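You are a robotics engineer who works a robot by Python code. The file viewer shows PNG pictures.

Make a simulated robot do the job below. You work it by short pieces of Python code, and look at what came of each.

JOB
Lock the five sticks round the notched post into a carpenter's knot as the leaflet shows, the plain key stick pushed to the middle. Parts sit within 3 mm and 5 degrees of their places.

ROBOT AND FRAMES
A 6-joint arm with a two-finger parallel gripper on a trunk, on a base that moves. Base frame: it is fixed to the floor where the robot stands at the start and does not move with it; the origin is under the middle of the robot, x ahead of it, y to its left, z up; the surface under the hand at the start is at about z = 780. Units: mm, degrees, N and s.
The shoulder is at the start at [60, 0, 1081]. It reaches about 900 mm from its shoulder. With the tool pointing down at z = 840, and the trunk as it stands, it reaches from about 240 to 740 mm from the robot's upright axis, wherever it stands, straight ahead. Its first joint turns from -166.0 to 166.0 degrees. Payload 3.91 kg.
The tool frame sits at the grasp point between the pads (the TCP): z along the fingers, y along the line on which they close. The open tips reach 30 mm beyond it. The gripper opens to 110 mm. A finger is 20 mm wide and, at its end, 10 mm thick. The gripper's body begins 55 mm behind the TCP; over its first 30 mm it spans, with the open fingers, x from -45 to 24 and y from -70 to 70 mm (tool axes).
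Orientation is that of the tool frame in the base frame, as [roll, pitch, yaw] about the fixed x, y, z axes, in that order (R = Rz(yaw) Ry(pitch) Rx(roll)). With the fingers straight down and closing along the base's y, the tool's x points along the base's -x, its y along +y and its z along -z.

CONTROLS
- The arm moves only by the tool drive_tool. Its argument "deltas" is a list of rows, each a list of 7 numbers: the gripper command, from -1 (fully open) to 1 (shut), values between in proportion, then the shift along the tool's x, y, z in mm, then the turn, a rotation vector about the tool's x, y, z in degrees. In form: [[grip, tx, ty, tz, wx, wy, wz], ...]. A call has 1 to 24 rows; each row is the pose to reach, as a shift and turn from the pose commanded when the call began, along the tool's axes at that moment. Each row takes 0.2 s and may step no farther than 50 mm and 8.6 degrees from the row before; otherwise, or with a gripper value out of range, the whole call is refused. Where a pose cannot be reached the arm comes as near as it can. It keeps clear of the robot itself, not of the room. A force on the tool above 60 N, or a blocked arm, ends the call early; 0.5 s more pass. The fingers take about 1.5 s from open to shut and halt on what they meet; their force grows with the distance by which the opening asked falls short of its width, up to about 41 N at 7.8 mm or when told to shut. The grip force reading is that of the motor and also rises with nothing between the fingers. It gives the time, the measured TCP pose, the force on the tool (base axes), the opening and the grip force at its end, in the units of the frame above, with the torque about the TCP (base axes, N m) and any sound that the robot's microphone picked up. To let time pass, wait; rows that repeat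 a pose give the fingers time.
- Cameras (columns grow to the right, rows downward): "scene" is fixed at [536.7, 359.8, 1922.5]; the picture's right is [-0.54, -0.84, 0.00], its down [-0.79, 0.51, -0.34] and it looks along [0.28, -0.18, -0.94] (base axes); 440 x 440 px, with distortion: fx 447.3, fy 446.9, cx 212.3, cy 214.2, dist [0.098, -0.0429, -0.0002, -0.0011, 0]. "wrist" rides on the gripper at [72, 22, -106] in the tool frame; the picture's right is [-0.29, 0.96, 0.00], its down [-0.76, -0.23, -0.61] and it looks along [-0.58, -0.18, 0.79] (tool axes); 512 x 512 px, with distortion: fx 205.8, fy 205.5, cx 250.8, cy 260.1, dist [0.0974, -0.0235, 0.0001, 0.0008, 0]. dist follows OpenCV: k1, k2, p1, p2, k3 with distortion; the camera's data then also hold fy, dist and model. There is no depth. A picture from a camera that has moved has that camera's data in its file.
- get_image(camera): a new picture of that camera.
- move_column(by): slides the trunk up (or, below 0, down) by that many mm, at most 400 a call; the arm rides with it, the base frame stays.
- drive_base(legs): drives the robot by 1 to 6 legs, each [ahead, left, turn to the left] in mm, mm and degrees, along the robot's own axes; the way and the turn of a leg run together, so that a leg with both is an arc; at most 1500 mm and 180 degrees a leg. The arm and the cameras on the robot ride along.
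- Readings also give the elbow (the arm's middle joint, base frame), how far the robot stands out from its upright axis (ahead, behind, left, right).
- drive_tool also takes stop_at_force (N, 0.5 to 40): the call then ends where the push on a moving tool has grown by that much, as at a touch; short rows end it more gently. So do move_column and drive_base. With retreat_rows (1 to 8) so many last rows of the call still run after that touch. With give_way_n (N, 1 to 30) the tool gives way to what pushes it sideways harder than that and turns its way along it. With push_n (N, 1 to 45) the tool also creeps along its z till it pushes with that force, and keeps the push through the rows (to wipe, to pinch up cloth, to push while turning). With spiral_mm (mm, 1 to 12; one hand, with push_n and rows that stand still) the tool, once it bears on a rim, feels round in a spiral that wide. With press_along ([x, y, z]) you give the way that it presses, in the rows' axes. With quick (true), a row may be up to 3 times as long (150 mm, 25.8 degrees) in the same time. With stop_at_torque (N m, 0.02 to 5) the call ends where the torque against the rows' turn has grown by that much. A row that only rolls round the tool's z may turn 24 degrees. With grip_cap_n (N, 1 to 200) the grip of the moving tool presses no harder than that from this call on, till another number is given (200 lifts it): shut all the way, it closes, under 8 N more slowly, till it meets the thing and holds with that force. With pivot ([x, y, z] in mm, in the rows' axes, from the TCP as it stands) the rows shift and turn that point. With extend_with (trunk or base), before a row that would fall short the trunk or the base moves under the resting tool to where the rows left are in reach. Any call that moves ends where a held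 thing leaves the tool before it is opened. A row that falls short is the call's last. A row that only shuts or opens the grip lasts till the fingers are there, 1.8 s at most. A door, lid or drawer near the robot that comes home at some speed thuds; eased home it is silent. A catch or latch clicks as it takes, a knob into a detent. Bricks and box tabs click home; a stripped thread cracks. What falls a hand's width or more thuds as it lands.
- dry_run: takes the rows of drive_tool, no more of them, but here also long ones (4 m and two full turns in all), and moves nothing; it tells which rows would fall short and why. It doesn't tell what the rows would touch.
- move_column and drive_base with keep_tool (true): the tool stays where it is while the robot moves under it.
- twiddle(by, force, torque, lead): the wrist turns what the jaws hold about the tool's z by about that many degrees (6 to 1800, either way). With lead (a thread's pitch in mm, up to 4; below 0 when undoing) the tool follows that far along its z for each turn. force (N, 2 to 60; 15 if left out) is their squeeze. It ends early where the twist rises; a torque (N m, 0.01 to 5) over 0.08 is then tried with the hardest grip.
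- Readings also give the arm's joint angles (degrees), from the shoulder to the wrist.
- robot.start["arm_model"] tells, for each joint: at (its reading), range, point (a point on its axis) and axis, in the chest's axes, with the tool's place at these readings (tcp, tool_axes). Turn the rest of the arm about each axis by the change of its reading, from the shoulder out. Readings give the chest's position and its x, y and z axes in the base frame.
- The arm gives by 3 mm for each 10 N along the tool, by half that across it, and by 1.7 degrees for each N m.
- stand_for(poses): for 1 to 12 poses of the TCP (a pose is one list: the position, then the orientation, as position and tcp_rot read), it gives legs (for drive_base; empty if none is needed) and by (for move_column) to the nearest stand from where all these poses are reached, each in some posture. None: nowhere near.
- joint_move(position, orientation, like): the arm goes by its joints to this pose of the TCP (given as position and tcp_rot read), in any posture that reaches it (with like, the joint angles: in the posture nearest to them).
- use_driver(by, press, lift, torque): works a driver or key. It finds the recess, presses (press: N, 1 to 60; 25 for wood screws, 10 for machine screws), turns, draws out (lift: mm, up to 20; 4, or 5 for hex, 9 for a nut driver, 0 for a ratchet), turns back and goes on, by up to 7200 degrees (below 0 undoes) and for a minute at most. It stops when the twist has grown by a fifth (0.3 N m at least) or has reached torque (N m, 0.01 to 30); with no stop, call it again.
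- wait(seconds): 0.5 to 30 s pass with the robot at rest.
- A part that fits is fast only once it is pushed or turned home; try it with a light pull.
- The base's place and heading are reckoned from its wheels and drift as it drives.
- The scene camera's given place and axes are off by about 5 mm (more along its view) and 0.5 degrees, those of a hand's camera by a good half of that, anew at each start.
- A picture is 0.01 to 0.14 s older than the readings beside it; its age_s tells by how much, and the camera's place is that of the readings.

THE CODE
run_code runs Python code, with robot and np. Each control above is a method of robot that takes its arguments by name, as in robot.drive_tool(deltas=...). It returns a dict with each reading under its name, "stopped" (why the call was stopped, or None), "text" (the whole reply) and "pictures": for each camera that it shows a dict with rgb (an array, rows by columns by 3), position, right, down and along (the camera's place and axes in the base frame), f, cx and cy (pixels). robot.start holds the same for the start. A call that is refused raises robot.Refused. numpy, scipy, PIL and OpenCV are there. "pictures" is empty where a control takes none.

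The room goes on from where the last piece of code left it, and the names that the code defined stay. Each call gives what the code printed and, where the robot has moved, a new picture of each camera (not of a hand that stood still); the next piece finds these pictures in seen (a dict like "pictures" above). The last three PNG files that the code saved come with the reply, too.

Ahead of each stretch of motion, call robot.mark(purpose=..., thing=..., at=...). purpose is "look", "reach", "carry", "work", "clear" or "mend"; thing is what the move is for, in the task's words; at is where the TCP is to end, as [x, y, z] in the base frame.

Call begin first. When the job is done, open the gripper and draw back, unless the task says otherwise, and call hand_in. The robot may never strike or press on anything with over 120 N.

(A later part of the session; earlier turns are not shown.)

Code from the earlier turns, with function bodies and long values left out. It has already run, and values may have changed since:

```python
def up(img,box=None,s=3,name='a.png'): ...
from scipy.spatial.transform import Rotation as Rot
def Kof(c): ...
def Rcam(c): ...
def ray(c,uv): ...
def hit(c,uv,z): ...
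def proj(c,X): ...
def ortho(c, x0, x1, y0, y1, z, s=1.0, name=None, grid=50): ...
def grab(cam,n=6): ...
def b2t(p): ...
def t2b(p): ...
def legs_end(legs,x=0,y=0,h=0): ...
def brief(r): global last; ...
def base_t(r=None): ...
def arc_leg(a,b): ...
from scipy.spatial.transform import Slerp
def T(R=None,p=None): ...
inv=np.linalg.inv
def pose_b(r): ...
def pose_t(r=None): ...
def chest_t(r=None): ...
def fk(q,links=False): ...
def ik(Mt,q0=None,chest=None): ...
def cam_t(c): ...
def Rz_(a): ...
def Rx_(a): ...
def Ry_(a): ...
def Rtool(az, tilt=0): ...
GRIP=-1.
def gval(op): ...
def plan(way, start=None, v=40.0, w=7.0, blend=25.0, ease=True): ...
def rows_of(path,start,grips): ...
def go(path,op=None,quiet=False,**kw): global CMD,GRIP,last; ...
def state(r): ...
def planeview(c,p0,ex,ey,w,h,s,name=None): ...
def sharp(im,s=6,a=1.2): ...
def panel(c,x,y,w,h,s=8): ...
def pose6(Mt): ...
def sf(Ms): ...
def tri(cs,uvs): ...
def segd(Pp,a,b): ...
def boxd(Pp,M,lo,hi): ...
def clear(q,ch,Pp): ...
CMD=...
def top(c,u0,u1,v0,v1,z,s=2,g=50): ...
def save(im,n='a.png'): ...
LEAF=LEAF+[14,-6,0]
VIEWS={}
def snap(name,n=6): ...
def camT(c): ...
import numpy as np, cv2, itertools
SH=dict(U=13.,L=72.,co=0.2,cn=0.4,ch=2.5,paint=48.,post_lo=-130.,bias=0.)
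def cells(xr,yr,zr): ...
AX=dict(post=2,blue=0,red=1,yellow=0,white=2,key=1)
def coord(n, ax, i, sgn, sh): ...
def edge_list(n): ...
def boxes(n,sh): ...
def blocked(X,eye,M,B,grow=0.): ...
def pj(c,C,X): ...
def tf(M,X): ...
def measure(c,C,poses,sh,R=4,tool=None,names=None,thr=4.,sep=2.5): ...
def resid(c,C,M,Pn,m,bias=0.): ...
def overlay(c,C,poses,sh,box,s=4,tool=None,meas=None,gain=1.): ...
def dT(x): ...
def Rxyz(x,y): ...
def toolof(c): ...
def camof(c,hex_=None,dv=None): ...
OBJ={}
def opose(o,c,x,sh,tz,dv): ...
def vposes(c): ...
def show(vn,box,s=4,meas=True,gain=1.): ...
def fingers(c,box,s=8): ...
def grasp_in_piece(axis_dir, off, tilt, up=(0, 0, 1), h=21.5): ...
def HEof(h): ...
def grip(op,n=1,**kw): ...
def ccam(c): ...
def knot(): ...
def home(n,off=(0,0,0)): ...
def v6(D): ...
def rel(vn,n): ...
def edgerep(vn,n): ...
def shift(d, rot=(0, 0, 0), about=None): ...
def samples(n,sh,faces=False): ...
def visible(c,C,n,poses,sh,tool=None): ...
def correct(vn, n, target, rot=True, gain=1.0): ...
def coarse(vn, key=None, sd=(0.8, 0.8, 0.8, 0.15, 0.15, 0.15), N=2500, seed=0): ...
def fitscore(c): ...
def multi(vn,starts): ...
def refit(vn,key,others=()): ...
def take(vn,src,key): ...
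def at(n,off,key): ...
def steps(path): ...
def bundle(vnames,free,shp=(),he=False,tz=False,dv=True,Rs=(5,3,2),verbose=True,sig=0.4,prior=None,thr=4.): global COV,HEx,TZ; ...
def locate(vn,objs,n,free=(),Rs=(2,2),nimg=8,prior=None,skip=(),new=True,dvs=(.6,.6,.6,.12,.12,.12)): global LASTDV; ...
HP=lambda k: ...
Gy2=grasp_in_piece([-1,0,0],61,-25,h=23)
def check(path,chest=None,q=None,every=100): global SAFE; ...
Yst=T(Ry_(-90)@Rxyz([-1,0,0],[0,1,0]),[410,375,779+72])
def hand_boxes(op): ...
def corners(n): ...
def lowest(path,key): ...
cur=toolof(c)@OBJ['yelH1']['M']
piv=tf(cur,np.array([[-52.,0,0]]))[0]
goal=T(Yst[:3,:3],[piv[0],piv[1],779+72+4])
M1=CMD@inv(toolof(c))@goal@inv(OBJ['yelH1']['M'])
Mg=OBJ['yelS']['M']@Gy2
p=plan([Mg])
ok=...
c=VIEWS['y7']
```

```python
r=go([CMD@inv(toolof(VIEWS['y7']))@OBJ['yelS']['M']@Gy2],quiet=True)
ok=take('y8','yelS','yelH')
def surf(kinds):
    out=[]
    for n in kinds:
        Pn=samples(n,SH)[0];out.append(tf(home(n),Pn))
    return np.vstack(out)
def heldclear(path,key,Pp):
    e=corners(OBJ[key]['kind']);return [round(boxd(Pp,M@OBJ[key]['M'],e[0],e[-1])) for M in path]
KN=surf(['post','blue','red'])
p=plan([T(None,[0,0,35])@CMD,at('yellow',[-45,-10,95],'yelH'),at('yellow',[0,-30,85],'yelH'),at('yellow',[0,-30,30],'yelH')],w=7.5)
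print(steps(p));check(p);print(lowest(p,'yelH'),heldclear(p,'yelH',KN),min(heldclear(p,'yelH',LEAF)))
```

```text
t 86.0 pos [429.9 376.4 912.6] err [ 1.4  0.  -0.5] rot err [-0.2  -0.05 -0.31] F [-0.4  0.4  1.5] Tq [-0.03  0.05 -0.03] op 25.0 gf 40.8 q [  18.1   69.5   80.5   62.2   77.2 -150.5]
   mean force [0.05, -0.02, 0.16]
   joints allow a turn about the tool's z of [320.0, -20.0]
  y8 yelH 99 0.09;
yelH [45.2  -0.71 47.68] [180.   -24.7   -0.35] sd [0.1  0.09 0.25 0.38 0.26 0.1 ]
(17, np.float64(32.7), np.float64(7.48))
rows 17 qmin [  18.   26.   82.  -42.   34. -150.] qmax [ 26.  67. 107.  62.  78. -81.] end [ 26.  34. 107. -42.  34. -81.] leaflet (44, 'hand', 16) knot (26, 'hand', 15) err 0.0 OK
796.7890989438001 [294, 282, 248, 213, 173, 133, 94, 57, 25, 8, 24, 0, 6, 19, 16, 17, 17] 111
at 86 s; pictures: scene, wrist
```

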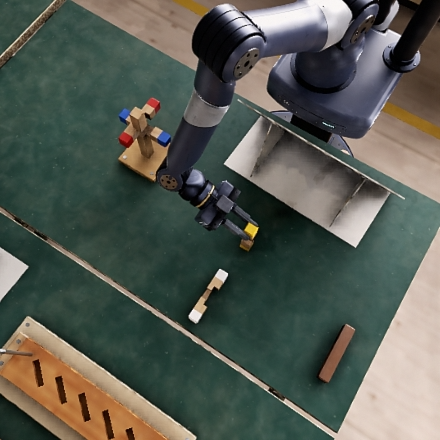

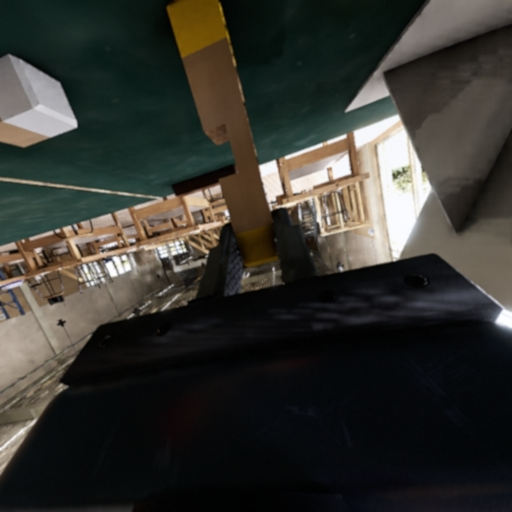

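```python
p=plan([T(None,[0,0,35])@CMD,at('yellow',[-120,10,100],'yelH'),at('yellow',[-15,-33,90],'yelH'),at('yellow',[0,-30,30],'yelH')],w=7.5)
print(steps(p));check(p);hc=heldclear(p,'yelH',KN);print(lowest(p,'yelH'),hc,min(heldclear(p,'yelH',LEAF)))
if SAFE and min(hc)>=15 and lowest(p,'yelH')>785:
    robot.mark(purpose='carry',thing='yellow stick',at=list(t2b(at('yellow',[0,0,0],'yelH')[:3,3])))
    r=go(p);LASTDV=np.zeros(6)
    c=snap('y9',10);c['objs']=['yelH','red','blue','post'];LASTDV=coarse('y9',sd=(3,3,3,.3,.3,.3),N=6000)
    c=locate('y9',c['objs'],['yellow','red','blue'],['yelH','red','blue'],new=False,dvs=(2,2,2,.3,.3,.3),Rs=(3,2,2))
    save(show('y9',(70,0,380,280),4,gain=1.2))
```

```text
(19, np.float64(39.4), np.float64(7.38))
rows 19 qmin [   7.   25.   82.  -42.   34. -150.] qmax [ 26.  67. 108.  62.  78. -77.] end [ 26.  34. 107. -42.  34. -81.] leaflet (44, 'hand', 18) knot (26, 'hand', 18) err 0.0 OK
796.568080359936 [294, 285, 258, 229, 195, 162, 130, 101, 75, 59, 48, 55, 51, 36, 24, 23, 19, 18, 17] 101
t 90.2 pos [714.7 252.5 997.4] err [ 1.1 -2.   0.2] rot err [-0.17 -0.06  0.28] F [ 0.   0.  -0.4] Tq [0.   0.03 0.  ] op 25.0 gf 41.3 q [ 26.   34.4 107.5 -41.8  34.4 -81.2]
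   joints allow a turn about the tool's z of [250.0, -90.0]
  y9 yelH 111 0.10;  y9 red 115 0.14;  y9 blue 49 0.08;  y9 post 87 0.08;
yelH [45.25 -0.59 47.52] [179.97 -25.01  -0.43] sd [0.06 0.08 0.15 0.37 0.21 0.08]
red [787.57 284.05 928.45] [ 0.67  0.16 -0.22] sd [0.21 0.24 0.91 0.41 0.35 0.3 ]
blue [775.15 285.09 913.77] [-0.41 -1.84 -1.23] sd [0.65 0.76 2.63 1.24 2.76 0.97]
yellow rel [  1.65 -31.95  31.28  -0.36   0.68   0.42]
red rel [-0.16 -0.03 -1.09  0.74  0.01  0.38]
blue rel [ 0.46  0.9  -2.8  -0.36 -1.99 -0.64]
dv [ 2.81 -0.28 -0.35 -0.16 -0.37 -0.05] sd [0.4  0.29 0.85 0.17 0.17 0.25]
at 90 s; pictures: scene, wrist, a.png
```

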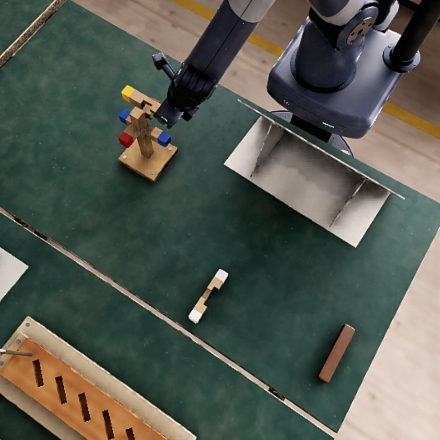

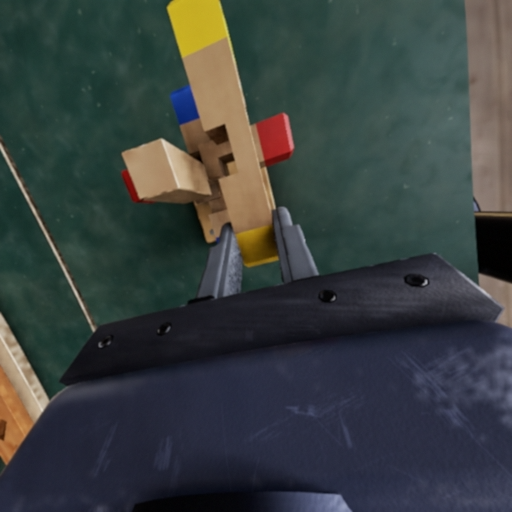

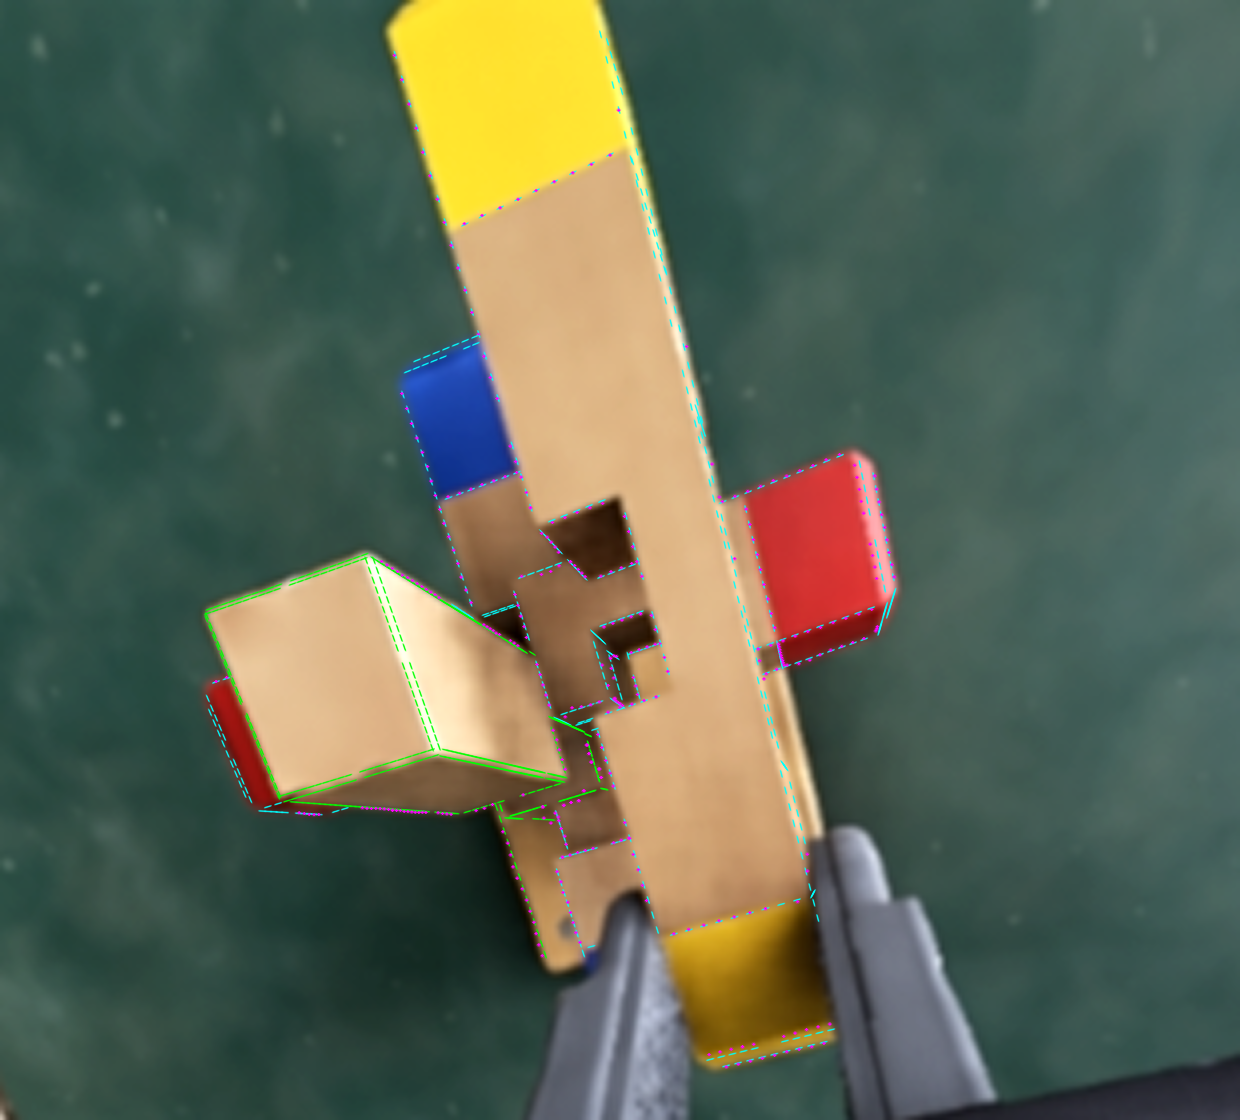

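```python
PR={'red':(home('red',[-0.1,-0.1,-0.8]),[.25,.25,.3,.7,.7,.6]),'blue':(home('blue',[-0.15,0,-0.4]),[.25,.5,.3,1.2,.7,.6])}
OBJ['blue']['M']=PR['blue'][0].copy()
c=locate('y9',c['objs'],['yellow','red','blue'],['yelH','red','blue'],new=False,dvs=(2,2,2,.3,.3,.3),prior=PR)
r=go(plan([correct('y9','yellow',[0,-15.5,21])],v=10))
c=locate('y10',c['objs'],['yellow','red','blue'],['yelH','red','blue'],dvs=(1.2,1.2,1.2,.2,.2,.2),prior={**PR,**HP('yelH')})
save(show('y10',(90,0,350,280),4,gain=1.1))
```

```text
y9 yelH 111 0.10;  y9 red 117 0.13;  y9 blue 57 0.10;  y9 post 69 0.05;
yelH [45.26 -0.58 47.52] [179.96 -25.02  -0.43] sd [0.06 0.08 0.15 0.37 0.21 0.08]
red [787.56 283.91 928.71] [ 0.36  0.13 -0.29] sd [0.13 0.14 0.27 0.36 0.3  0.22]
blue [774.58 284.41 916.17] [ 0.12  0.24 -0.6 ] sd [0.16 0.16 0.28 0.61 0.45 0.27]
yellow rel [  1.57 -32.02  31.69  -0.4    0.61   0.39]
red rel [-0.16 -0.17 -0.83  0.43 -0.03  0.31]
blue rel [-0.12  0.21 -0.4   0.18  0.08  0.  ]
dv [ 2.84 -0.25 -0.69 -0.21 -0.29 -0.03] sd [0.31 0.24 0.39 0.12 0.15 0.19]
t 91.5 pos [713.8 270.9 986.7] err [ 1.7 -0.5  0.8] rot err [-0.13 -0.15  0.08] F [ 0.9  0.9 -1. ] Tq [-0.01  0.03  0.02] op 25.0 gf 40.7 q [ 24.3  37.5 105.2 -43.7  34.4 -77.1]
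   joints allow a turn about the tool's z of [250.0, -90.0]
  y10 yelH 104 0.11;  y10 red 116 0.13;  y10 blue 27 0.14;  y10 post 88 0.11;
yelH [45.26 -0.58 47.52] [179.93 -25.03  -0.44] sd [0.05 0.06 0.11 0.25 0.18 0.08]
red [787.58 283.97 928.76] [ 0.38 -0.04 -0.61] sd [0.13 0.11 0.26 0.27 0.26 0.18]
blue [774.57 284.33 916.23] [-0.07 -0.04 -0.83] sd [0.21 0.24 0.28 1.09 0.62 0.25]
yellow rel [ -0.4  -15.83  21.18   0.23  -0.2   -0.31]
red rel [-0.14 -0.11 -0.78  0.45 -0.2  -0.  ]
blue rel [-0.12  0.14 -0.34 -0.   -0.19 -0.23]
dv [ 2.81 -0.52 -0.25 -0.04 -0.26  0.06] sd [0.22 0.2  0.31 0.09 0.13 0.14]
at 91 s; pictures: scene, wrist, a.png
```

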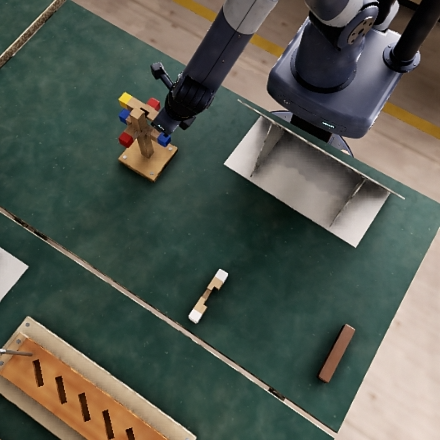

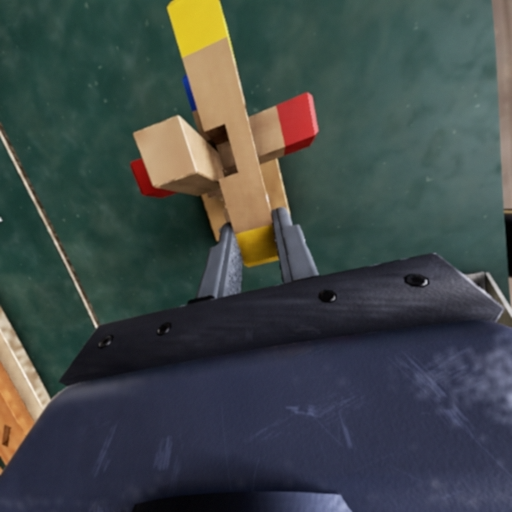

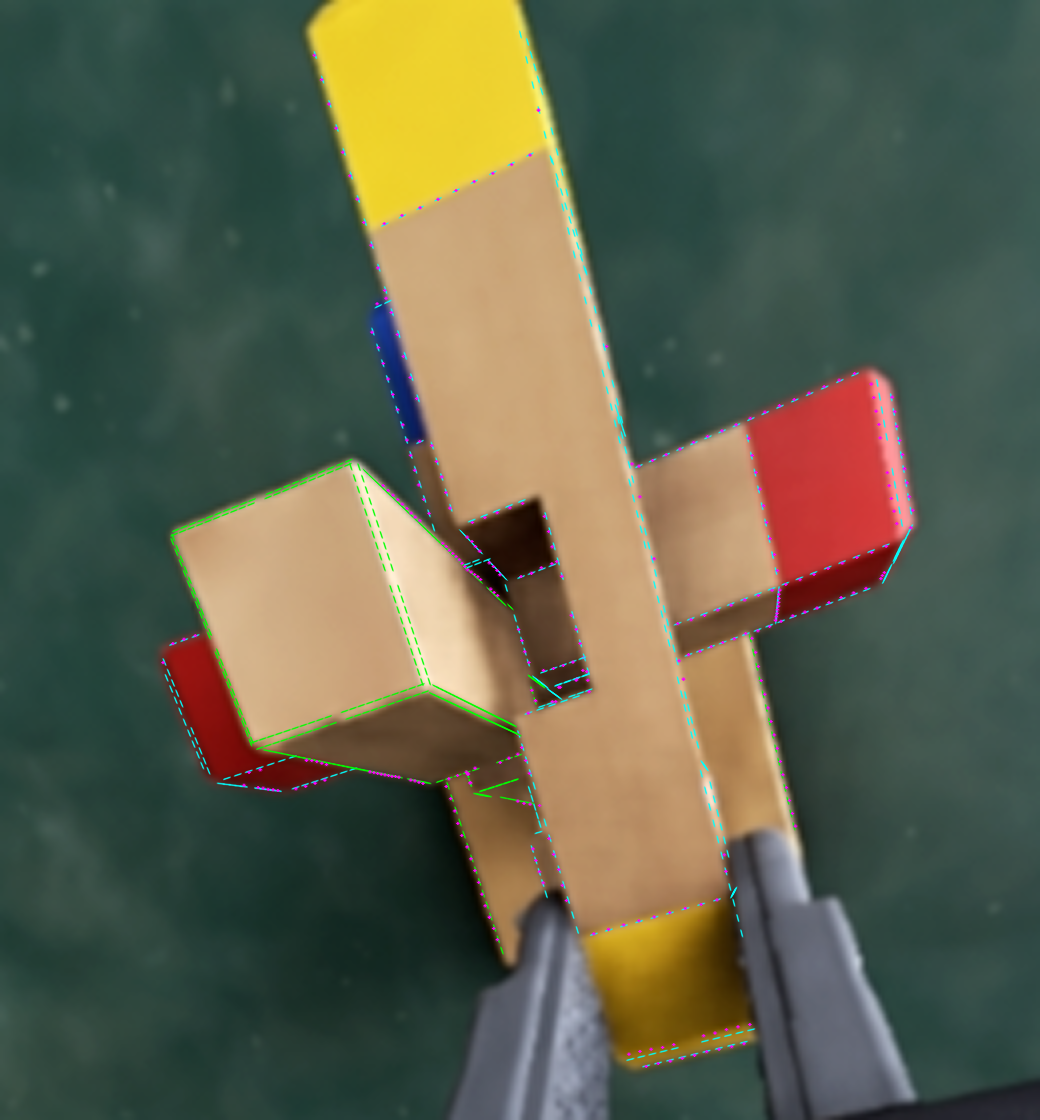

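```python
robot.mark(purpose='work',thing='yellow stick',at=list(t2b(at('yellow',[0,0,0],'yelH')[:3,3])))
r=go(plan([correct('y10','yellow',[0.05,-14.3,20.5],rot=False),correct('y10','yellow',[0.05,0,16],rot=False)],v=2.2,blend=0,ease=False),stop_at_force=3.5)
c=locate('y11',c['objs'],['yellow','red','blue'],['yelH','red','blue'],dvs=(1.2,1.2,1.2,.2,.2,.2),prior={**PR,**HP('yelH')})
save(show('y11',(130,20,390,280),4,gain=1.1))
```

```text
t 93.3 pos [713.6 285.1 980.8] err [ 0.9 -2.   0. ] rot err [-0.13 -0.15  0.08] F [0.5 0.6 0.2] Tq [ 0.01  0.03 -0.02] op 25.0 gf 40.5 q [ 23.4  39.5 102.4 -42.7  35.4 -77.5]
   joints allow a turn about the tool's z of [250.0, -90.0]
  y11 yelH 82 0.10;  y11 red 138 0.13;  y11 post 68 0.07;
yelH [45.26 -0.59 47.51] [179.95 -25.02  -0.41] sd [0.06 0.07 0.12 0.27 0.19 0.08]
red [787.65 283.95 928.73] [ 0.28  0.03 -0.56] sd [0.14 0.11 0.27 0.26 0.25 0.18]
blue [774.54 284.2  916.17] [-0.07  0.16 -0.6 ] sd [0.25 0.5  0.3  1.2  0.7  0.6 ]
yellow rel [-0.13  0.2  16.96  0.26 -0.13 -0.28]
red rel [-0.07 -0.12 -0.81  0.35 -0.12  0.04]
blue rel [-0.15  0.   -0.4  -0.   -0.   -0.  ]
dv [ 2.83 -0.83 -0.68 -0.08 -0.29  0.02] sd [0.21 0.21 0.34 0.09 0.15 0.13]
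at 93 s; pictures: scene, wrist, a.png
```

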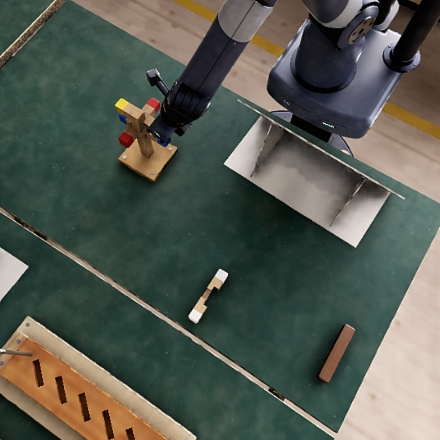

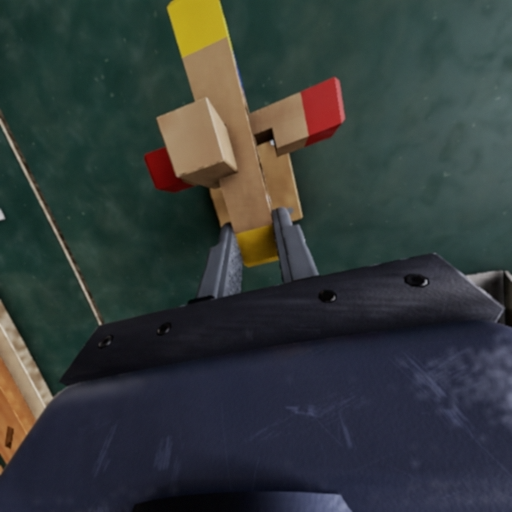

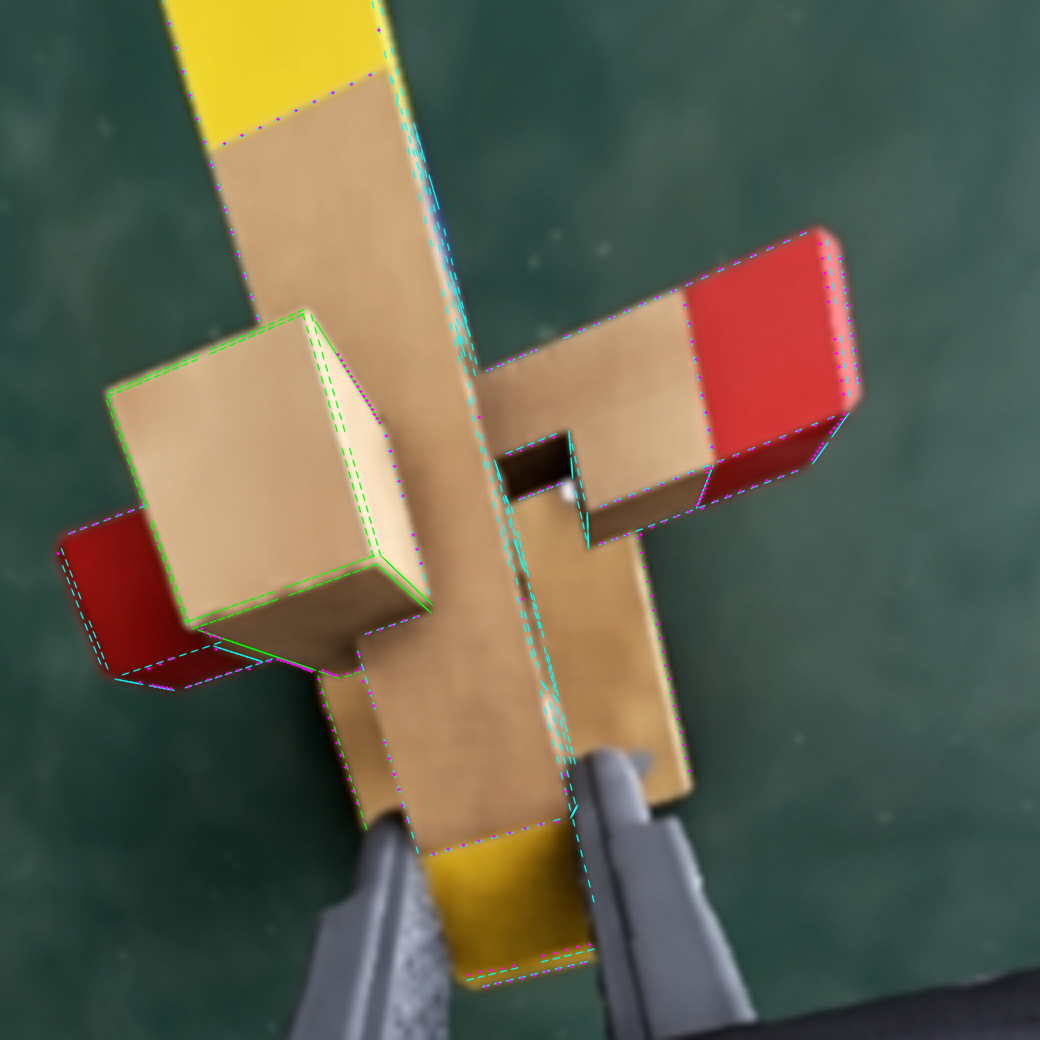

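```python
r=go(plan([correct('y11','yellow',[0.1,-0.15,15],rot=False),correct('y11','yellow',[0.1,-0.15,0],rot=False)],v=1.6,blend=0,ease=False),stop_at_force=2.5)
c=locate('y12',c['objs'],['yellow','red','blue'],['yelH','red','blue'],dvs=(1.2,1.2,1.2,.2,.2,.2),prior={**PR,**HP('yelH')})
save(show('y12',(110,20,390,280),4,gain=1.1))
```

```text
STOPPED stopped in row 5: the force on the tool changed by as much as was asked; the commanded pose now lies on the row's line, as far along as the tool got
t 94.9 pos [714.4 285.6 975.3] err [0. 0. 0.] rot err [0. 0. 0.] F [-1.9  0.1  0.3] Tq [0.01 0.09 0.06] op 25.0 gf 41.2 q [ 23.6  40.2 102.4 -43.3  34.8 -76.9]
   joints allow a turn about the tool's z of [250.0, -90.0]
   stopped in row 5 the force on the tool changed by as much as was asked; the commanded pose now lies on the row's line, as far along as the tool got
  y12 yelH 78 0.10;  y12 red 136 0.15;  y12 post 70 0.05;
yelH [45.27 -0.59 47.51] [179.99 -25.05  -0.42] sd [0.06 0.07 0.12 0.26 0.21 0.08]
red [787.57 284.03 928.64] [ 0.39  0.02 -0.48] sd [0.13 0.1  0.27 0.27 0.24 0.18]
blue [774.54 284.2  916.17] [-0.07  0.16 -0.6 ] sd [0.25 0.5  0.3  1.2  0.7  0.6 ]
yellow rel [ 0.39  0.39 11.61  0.28 -0.08 -0.19]
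red rel [-0.15 -0.05 -0.9   0.46 -0.14  0.12]
blue rel [-0.15 -0.   -0.4  -0.   -0.   -0.  ]
dv [ 2.52  0.23 -0.38 -0.01 -0.29  0.09] sd [0.19 0.2  0.34 0.09 0.13 0.14]
at 95 s; pictures: scene, wrist, a.png
```

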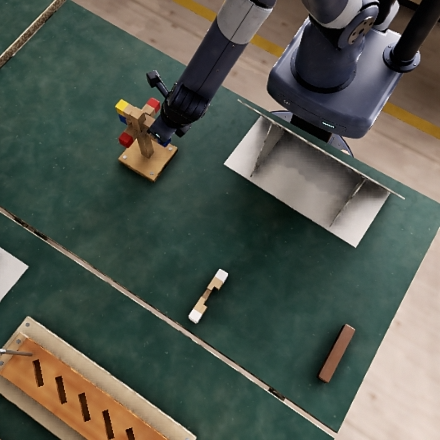

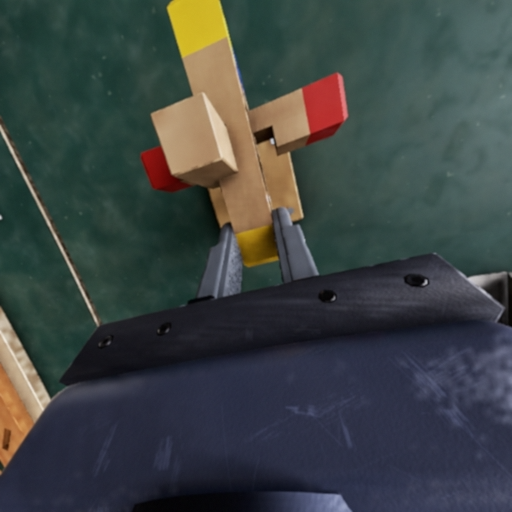

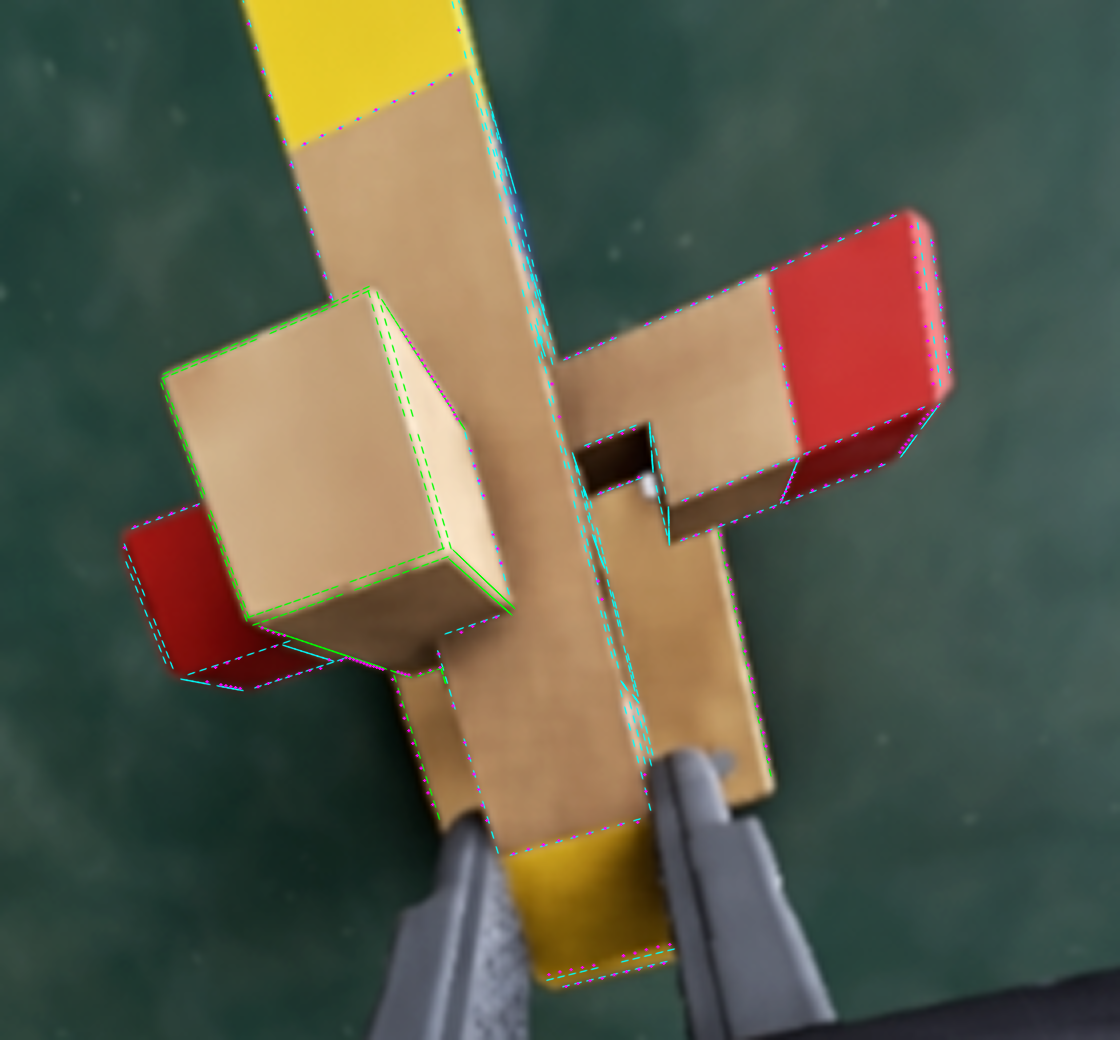

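```python
M=shift([-0.5,-0.6,0.2])
r=go([M,M,M])
c=locate('y13',c['objs'],['yellow','red'],['yelH','red','blue'],dvs=(1.2,1.2,1.2,.2,.2,.2),prior={**PR,**HP('yelH')})
```

```text
t 96.1 pos [713.2 285.1 976.5] err [-0.7  0.1  1. ] rot err [ 0.09 -0.1  -0.16] F [ 2.8 -0.7  0.6] Tq [ 0.03 -0.08 -0.03] op 25.0 gf 41.5 q [ 23.3  40.2 102.6 -43.7  34.8 -76.1]
   mean force [0.72, 0.52, -0.41]
   joints allow a turn about the tool's z of [250.0, -90.0]
  y13 yelH 79 0.12;  y13 red 144 0.13;  y13 post 89 0.09;
yelH [45.26 -0.63 47.51] [179.92 -24.99  -0.37] sd [0.06 0.07 0.12 0.26 0.19 0.08]
red [787.58 284.03 928.74] [ 0.47  0.05 -0.48] sd [0.13 0.1  0.26 0.25 0.24 0.17]
blue [774.54 284.2  916.17] [-0.07  0.16 -0.6 ] sd [0.25 0.5  0.3  1.2  0.7  0.6 ]
yellow rel [-0.33 -0.19 11.67  0.26 -0.26 -0.3 ]
red rel [-0.14 -0.04 -0.8   0.54 -0.1   0.13]
dv [ 1.65 -0.54 -0.39 -0.11 -0.35  0.03] sd [0.18 0.19 0.32 0.09 0.13 0.13]
at 96 s; pictures: scene, wrist
```

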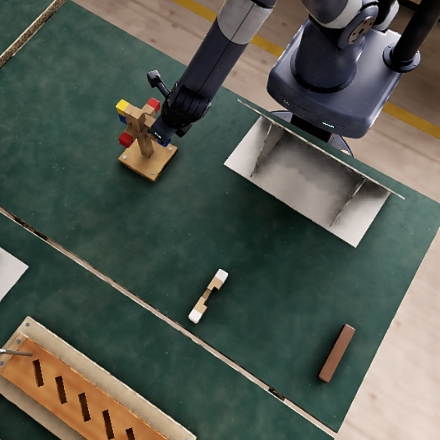

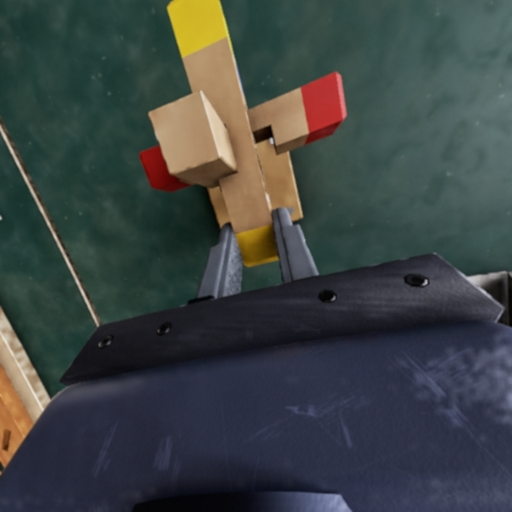

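```python
r=go(plan([shift([0.2,0,-1]),shift([0.1,0,-12])],v=1.6,blend=0,ease=False),stop_at_force=4)
c=locate('y14',c['objs'],['yellow','red'],['yelH','red','blue'],dvs=(1.2,1.2,1.2,.2,.2,.2),prior={**PR,**HP('yelH')})
save(show('y14',(110,20,390,280),4,gain=1.1))
```

```text
t 98.0 pos [713.3 286.2 964.7] err [-0.7  1.2  1.2] rot err [ 0.08 -0.4  -0.06] F [2.5 0.1 0.3] Tq [ 0.03 -0.03 -0.01] op 25.0 gf 40.6 q [ 23.3  41.8 102.5 -45.5  33.7 -73.9]
   joints allow a turn about the tool's z of [240.0, -100.0]
  y14 yelH 74 0.10;  y14 red 151 0.14;  y14 post 137 0.08;
yelH [45.25 -0.59 47.52] [179.97 -24.95  -0.39] sd [0.05 0.07 0.12 0.26 0.18 0.08]
red [787.52 284.14 928.69] [ 0.42  0.04 -0.43] sd [0.11 0.08 0.22 0.22 0.19 0.15]
blue [774.54 284.2  916.17] [-0.07  0.16 -0.6 ] sd [0.25 0.5  0.3  1.2  0.7  0.6 ]
yellow rel [-0.29  0.47  0.31  0.3  -0.38 -0.33]
red rel [-0.2   0.06 -0.85  0.49 -0.11  0.17]
dv [ 1.36 -0.17  0.24 -0.03 -0.3  -0.02] sd [0.05 0.16 0.19 0.07 0.08 0.11]
at 98 s; pictures: scene, wrist, a.png
```

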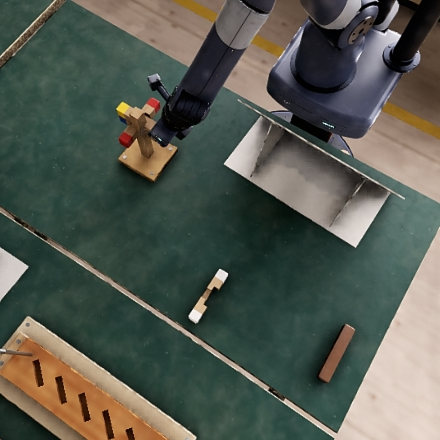

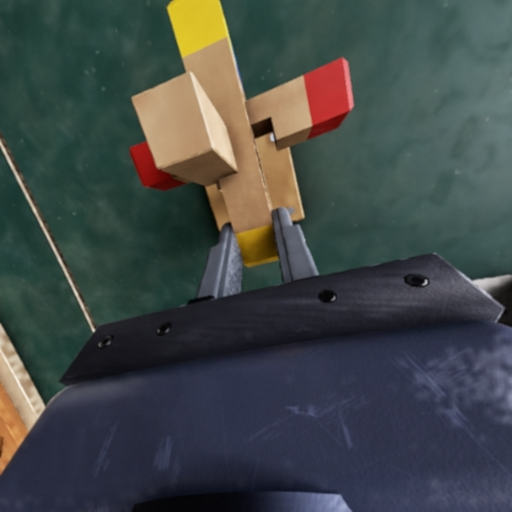

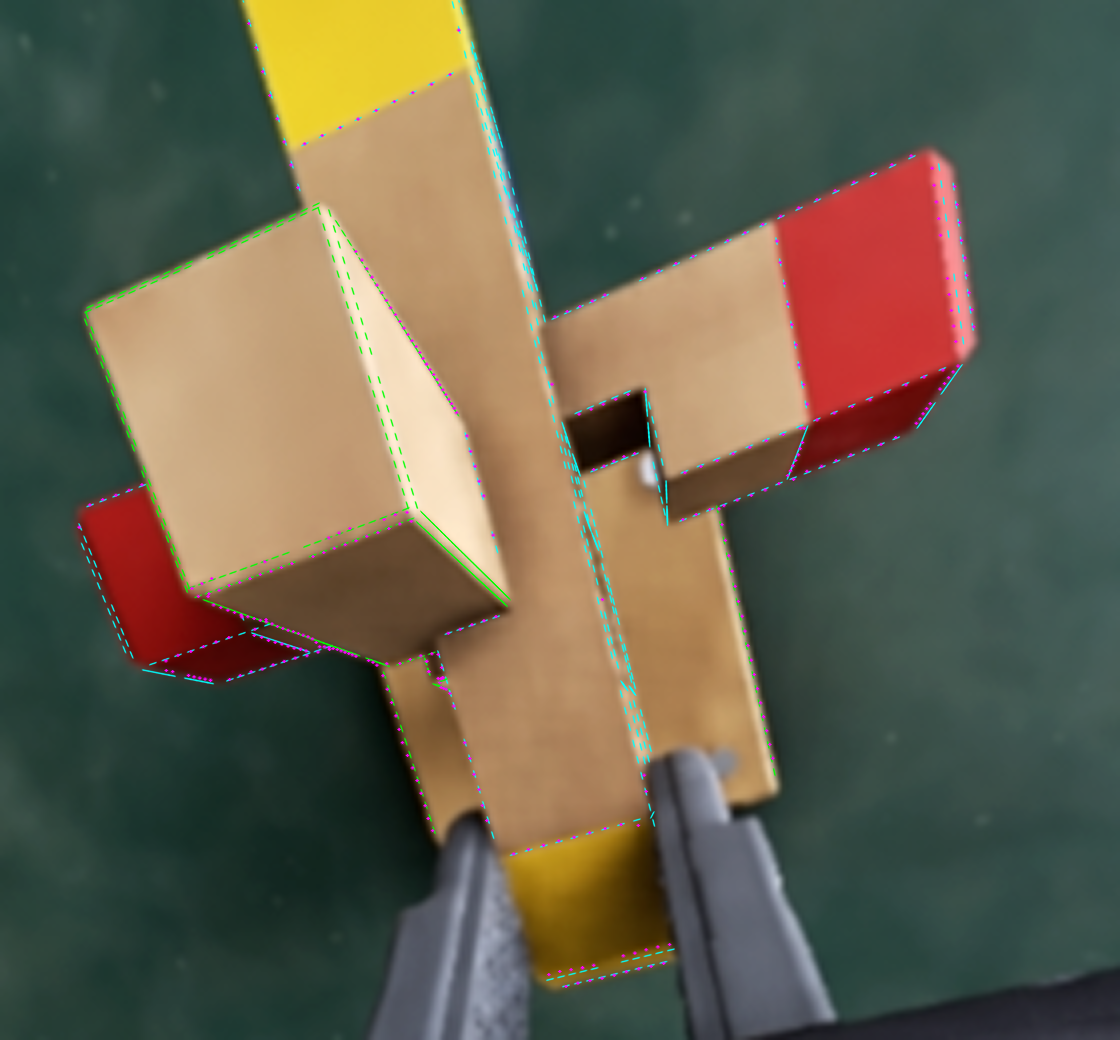

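```python
r=go([shift([0.2,0,-0.9])],quiet=True)
robot.mark(purpose='clear',thing='yellow stick',at=list(t2b([680,300,1030])))
r=go([CMD.copy()],op=30,quiet=True);r=go([CMD.copy()],op=50)
r=go(plan([CMD@T(None,[0,0,-40]),T(Rtool(172,-22),[680,300,1030])],v=30,blend=12))
OBJ['yellow']=dict(kind='yellow',mode='free',M=home('yellow',[0,0,-0.8]))
c=locate('y15',['yellow','red','blue','post'],['yellow','red','blue'],['yellow','red','blue'],dvs=(1.5,1.5,1.5,.2,.2,.2),prior=PR,Rs=(4,3,2))
save(show('y15',(130,0,350,250),4,gain=1.1))
S5=cam_t(grab('scene',6));tl=toolof(c)
im=cv2.resize(S5['rgb'][30:170,120:260],None,fx=7,fy=7,interpolation=cv2.INTER_CUBIC)
for pt,col in(((0,0,0),(255,0,0)),((0,25,30),(255,0,0)),((0,-25,30),(255,0,0)),((69,18,-102),(255,255,0)),((80,18,-110),(0,255,255)),((90,18,-110),(0,255,255)),((100,18,-110),(0,255,255)),((110,18,-110),(0,255,255)),((0,0,-205),(255,0,0))):
    p=(proj(S5,tf(tl,np.array([pt],float))+[-7,8,0])[0]-[120,30]+.5)*7;cv2.circle(im,tuple(int(x) for x in p),3,col,-1)
save(im,'b.png')
```

```text
t 99.8 pos [711.7 285.9 962.6] err [-2.5  0.9 -0. ] rot err [-0.01 -0.4  -0.1 ] F [-0.6 -0.9 -0.5] Tq [-0.01  0.06 -0.02] op 49.8 gf 0.0 q [ 23.2  42.2 102.5 -45.8  33.6 -73.6]
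   mean force [-0.15, -0.16, -0.19]
   joints allow a turn about the tool's z of [240.0, -100.0]
t 102.0 pos [ 679.4  300.  1031.3] err [-0.6  0.   1.3] rot err [-0.09  0.01 -0.04] F [-0.2  0.2 -1.4] Tq [ 0.01  0.02 -0.01] op 49.8 gf 0.1 q [ 19.2  33.9  98.2 -29.8  47.5 -80.9]
   joints allow a turn about the tool's z of [250.0, -90.0]
  y15 yellow 125 0.10;  y15 red 170 0.16;  y15 blue 6 0.02;  y15 post 58 0.13;
yellow [774.7  284.3  941.86] [ 1.21  0.44 -0.97] sd [0.18 0.28 0.4  1.12 0.32 0.16]
red [787.63 283.99 928.81] [ 0.75  0.02 -1.08] sd [0.15 0.14 0.27 0.33 0.27 0.19]
blue [774.54 284.2  916.17] [-0.07  0.15 -0.62] sd [0.19 0.5  0.3  1.2  0.66 0.58]
yellow rel [-0.06  0.08 -0.71  1.28  0.28 -0.37]
red rel [-0.09 -0.09 -0.72  0.82 -0.14 -0.47]
blue rel [-0.15 -0.   -0.4  -0.   -0.   -0.02]
dv [ 1.64  0.07 -0.55  0.04 -0.32  0.  ] sd [0.42 0.37 0.36 0.09 0.18 0.13]
at 102 s; pictures: scene, wrist, a.png, b.png
```

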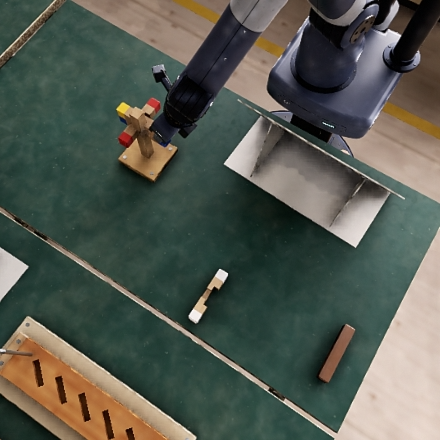

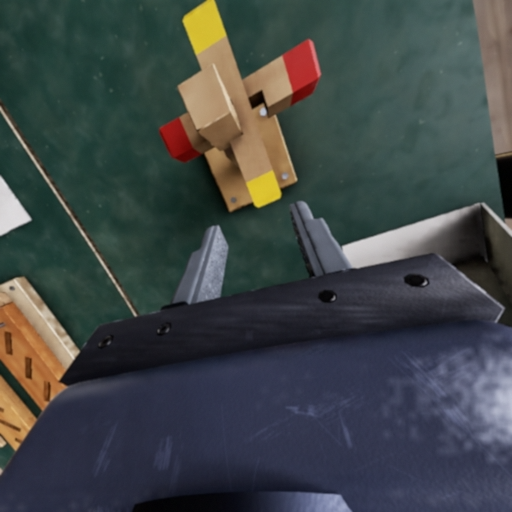

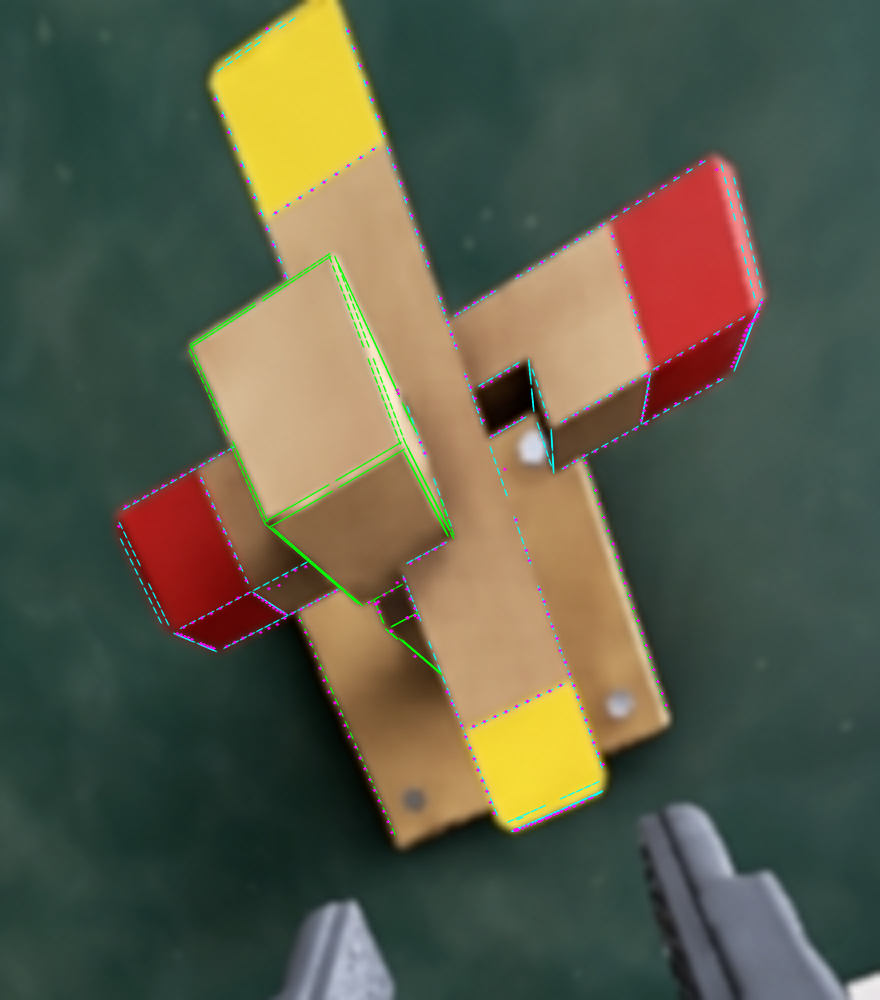

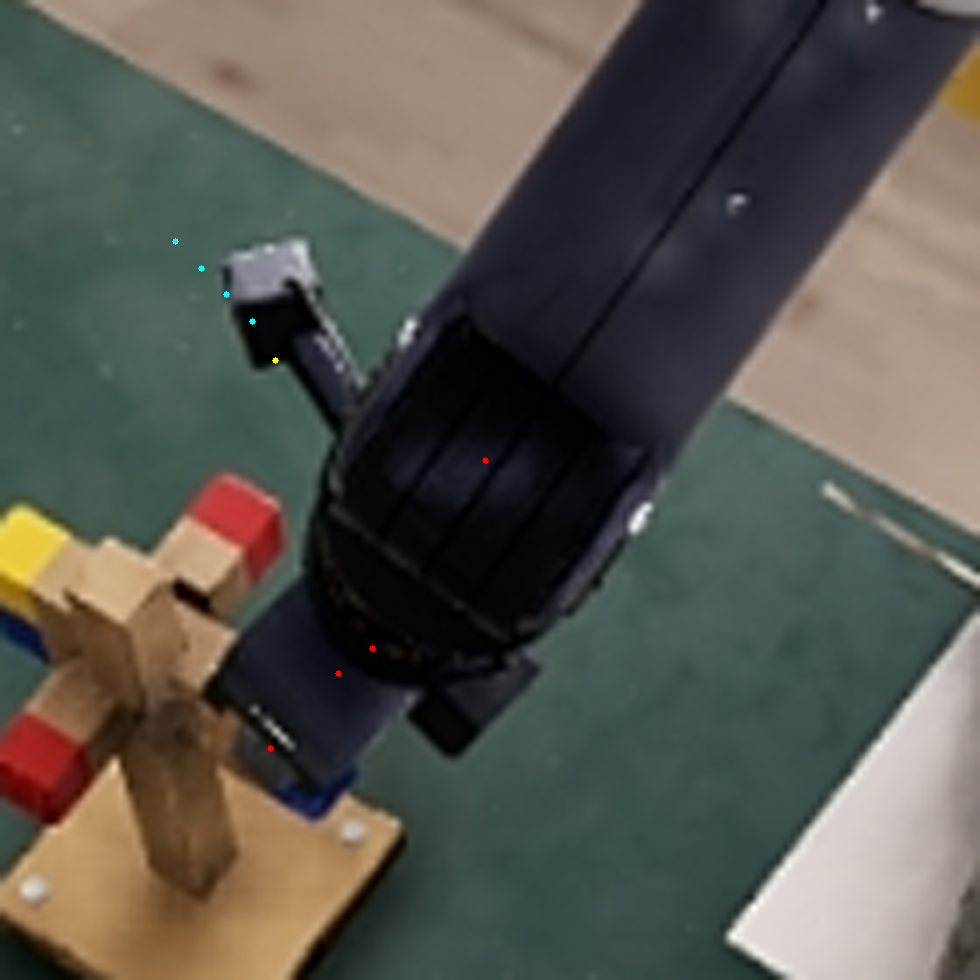

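```python
KN=surf(['post','blue','red','yellow']);TZ=779.
OBJ['white0']['M'][:3,3]=[420.5,543.5,792]
Gw1=grasp_in_piece([0,0,1],54,0,up=(-1,0,0),h=21.5)
Gw2=T(Rtool(90,25),[0,-13.7,72])
Wst=T(np.eye(3),[490,450,851])
Mg=OBJ['white0']['M']@Gw1;Mpre=T(None,[0,0,36])@Mg
p1=plan([T(Rtool(105,-3),[450,565,930]),Mpre]);print(steps(p1));q=check(p1+[Mg]);ok=SAFE
OBJ['whiteH1']=dict(kind='white',mode='held',M=inv(Gw1))
def standpath(M0,G):
    Me=Wst@G
    Rm=Slerp([0,1],Rot.from_matrix([M0[:3,:3],Me[:3,:3]]))(0.45).as_matrix()
    return plan([T(None,[0,-8,35])@M0,T(Rm,np.r_[(.45*M0[:2,3]+.55*Me[:2,3]),925]),T(None,[0,0,30])@Me,T(None,[0,0,7])@Me],start=M0)
p2=standpath(Mg,Gw1);q=check(p2,q=q);ok&=SAFE;print(lowest(p2,'whiteH1'),min(tf(M,np.array([[100.,30,-125],[100,5,-100]]))[:,2].min() for M in p2))
p3=plan([Wst@Gw1@T(None,[-45,0,-10]),T(None,[0,0,55])@Wst@Gw2,Wst@Gw2],start=Wst@Gw1);q=check(p3,q=q);ok&=SAFE
p4=plan([T(None,[0,0,60])@Wst@Gw2,home('white',[-130,0,30])@Gw2,home('white',[-90,-45,0])@Gw2,home('white',[-20,-35,0])@Gw2,home('white')@Gw2],start=Wst@Gw2);q=check(p4,q=q,every=2);ok&=SAFE
print(robot.dry_run(deltas=rows_of(p1+[Mg],CMD,[GRIP]*24))['text'])
```

```text
(14, np.float64(36.7), np.float64(6.85))
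rows 15 qmin [ -4.  35.  16. -29.  49. -78.] qmax [18. 93. 96. -0. 72.  5.] end [-4. 93. 16. -0. 71.  5.] leaflet (43, 'up', 14) knot (49, 'hand', 0) err 0.0 OK
rows 21 qmin [-22.  66.  20. -74.  46.   5.] qmax [ -4.  90.  68.  -0. 104. 141.] end [-22.  89.  50. -74. 104. 141.] leaflet (57, 'up', 0) knot (221, 'hand', 19) err 0.0 OK
786.0 812.0
rows 20 qmin [-23.  43.  51. -91.   9. -11.] qmax [  3.  88. 100.   8. 104. 141.] end [  3.  50.  96.   8.   9. -11.] leaflet (68, 'up', 0) knot (162, 'hand', 19) err 0.0 OK
1 [491. 435. 969.] [ 3. 44. 97.  5. 15. -8.] (107, 'hand', 1) (172, 'hand', 1)
3 [532. 389. 996.] [  9.  36. 105.  16.  15. -24.] (69, 'hand', 3) (133, 'hand', 3)
5 [ 581.  332. 1012.] [ 19.  30. 112.  30.  16. -46.] (27, 'hand', 5) (71, 'hand', 5)
7 [ 630.  276. 1027.] [ 32.  24. 117.  38.  21. -64.] (12, 'hand', 7) (40, 'hand', 7)
9 [ 677.  224. 1009.] [ 45.  26. 120.  49.  23. -88.] (11, 'hand', 9) (40, 'hand', 9)
11 [ 745.  224. 1002.] [ 53.  32. 111.  44.  29. -90.] (79, 'hand', 11) (28, 'hand', 11)
13 [ 775.  258. 1002.] [ 51.  37. 102.  40.  31. -83.] (112, 'hand', 13) (5, 'hand', 13)
rows 14 qmin [  3.  24.  96.   5.  11. -92.] qmax [ 53.  48. 120.  49.  31.  -8.] end [ 51.  37. 102.  40.  31. -83.] leaflet (6, 'hand', 6) knot (5, 'hand', 13) err 0.0 NOT OK
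every row is in reach
at 102 s; pictures: scene, wrist
```

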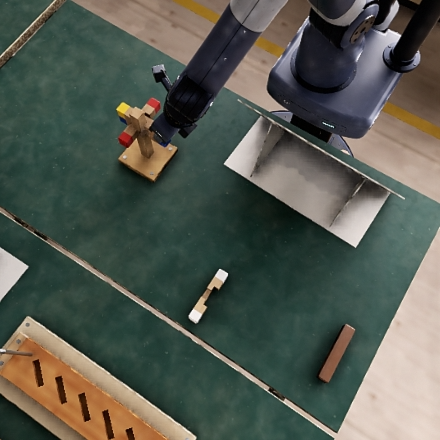

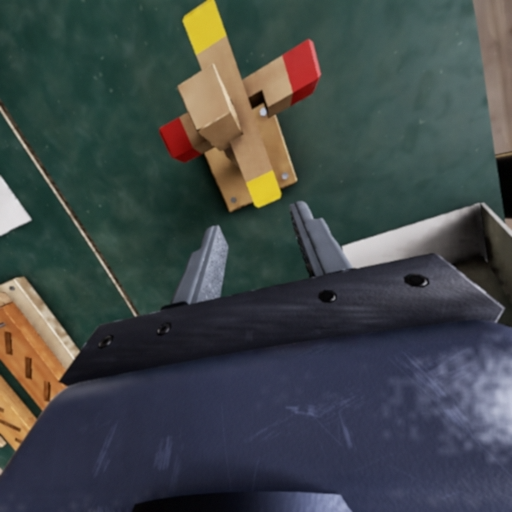

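```python
Wst=T(Rz_(35),[520,510,851])
q=check(p1+[Mg]);ok=SAFE
p2=standpath(Mg,Gw1);q=check(p2,q=q);ok&=SAFE;print(lowest(p2,'whiteH1'))
p3=plan([Wst@Gw1@T(None,[-45,0,-10]),T(None,[0,0,55])@Wst@Gw2,Wst@Gw2],start=Wst@Gw1);q=check(p3,q=q);ok&=SAFE
if ok:
    robot.mark(purpose='reach',thing='white stick',at=list(t2b(Mg[:3,3])))
    r=go(p1);print(r['trunk travel left (down, up)'],b2t(r['elbow']))
    ok=refit('w1','white0');save(show('w1',(100,0,380,260),3))
    if ok:
        Mg=CMD@inv(toolof(VIEWS['w1']))@OBJ['white0']['M']@Gw1
        r=go(plan([Mg],v=10),stop_at_force=6);print(r['trunk travel left (down, up)'],b2t(r['elbow']))
        ok=refit('w2','white0');print(v6(inv(toolof(VIEWS['w2']))@OBJ['white0']['M']@Gw1))
```

```text
rows 15 qmin [ -4.  35.  16. -29.  49. -78.] qmax [18. 93. 96. -0. 72.  5.] end [-4. 93. 16. -0. 71.  5.] leaflet (43, 'up', 14) knot (49, 'hand', 0) err 0.0 OK
rows 18 qmin [ -17.   63.   20. -107.   31.    5.] qmax [ -4.  90.  81.  -0.  82. 156.] end [ -17.   82.   73. -107.   82.  156.] leaflet (58, 'up', 0) knot (211, 'hand', 17) err 0.0 OK
786.0
rows 20 qmin [ -17.   49.   74. -328.    7.  148.] qmax [  12.   81.   99. -107.   82.  290.] end [  12.   58.   76. -325.   33.  285.] leaflet (75, 'fore', 0) knot (130, 'hand', 19) err 0.0 NOT OK
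at 102 s; pictures: none, as the robot has not moved
```

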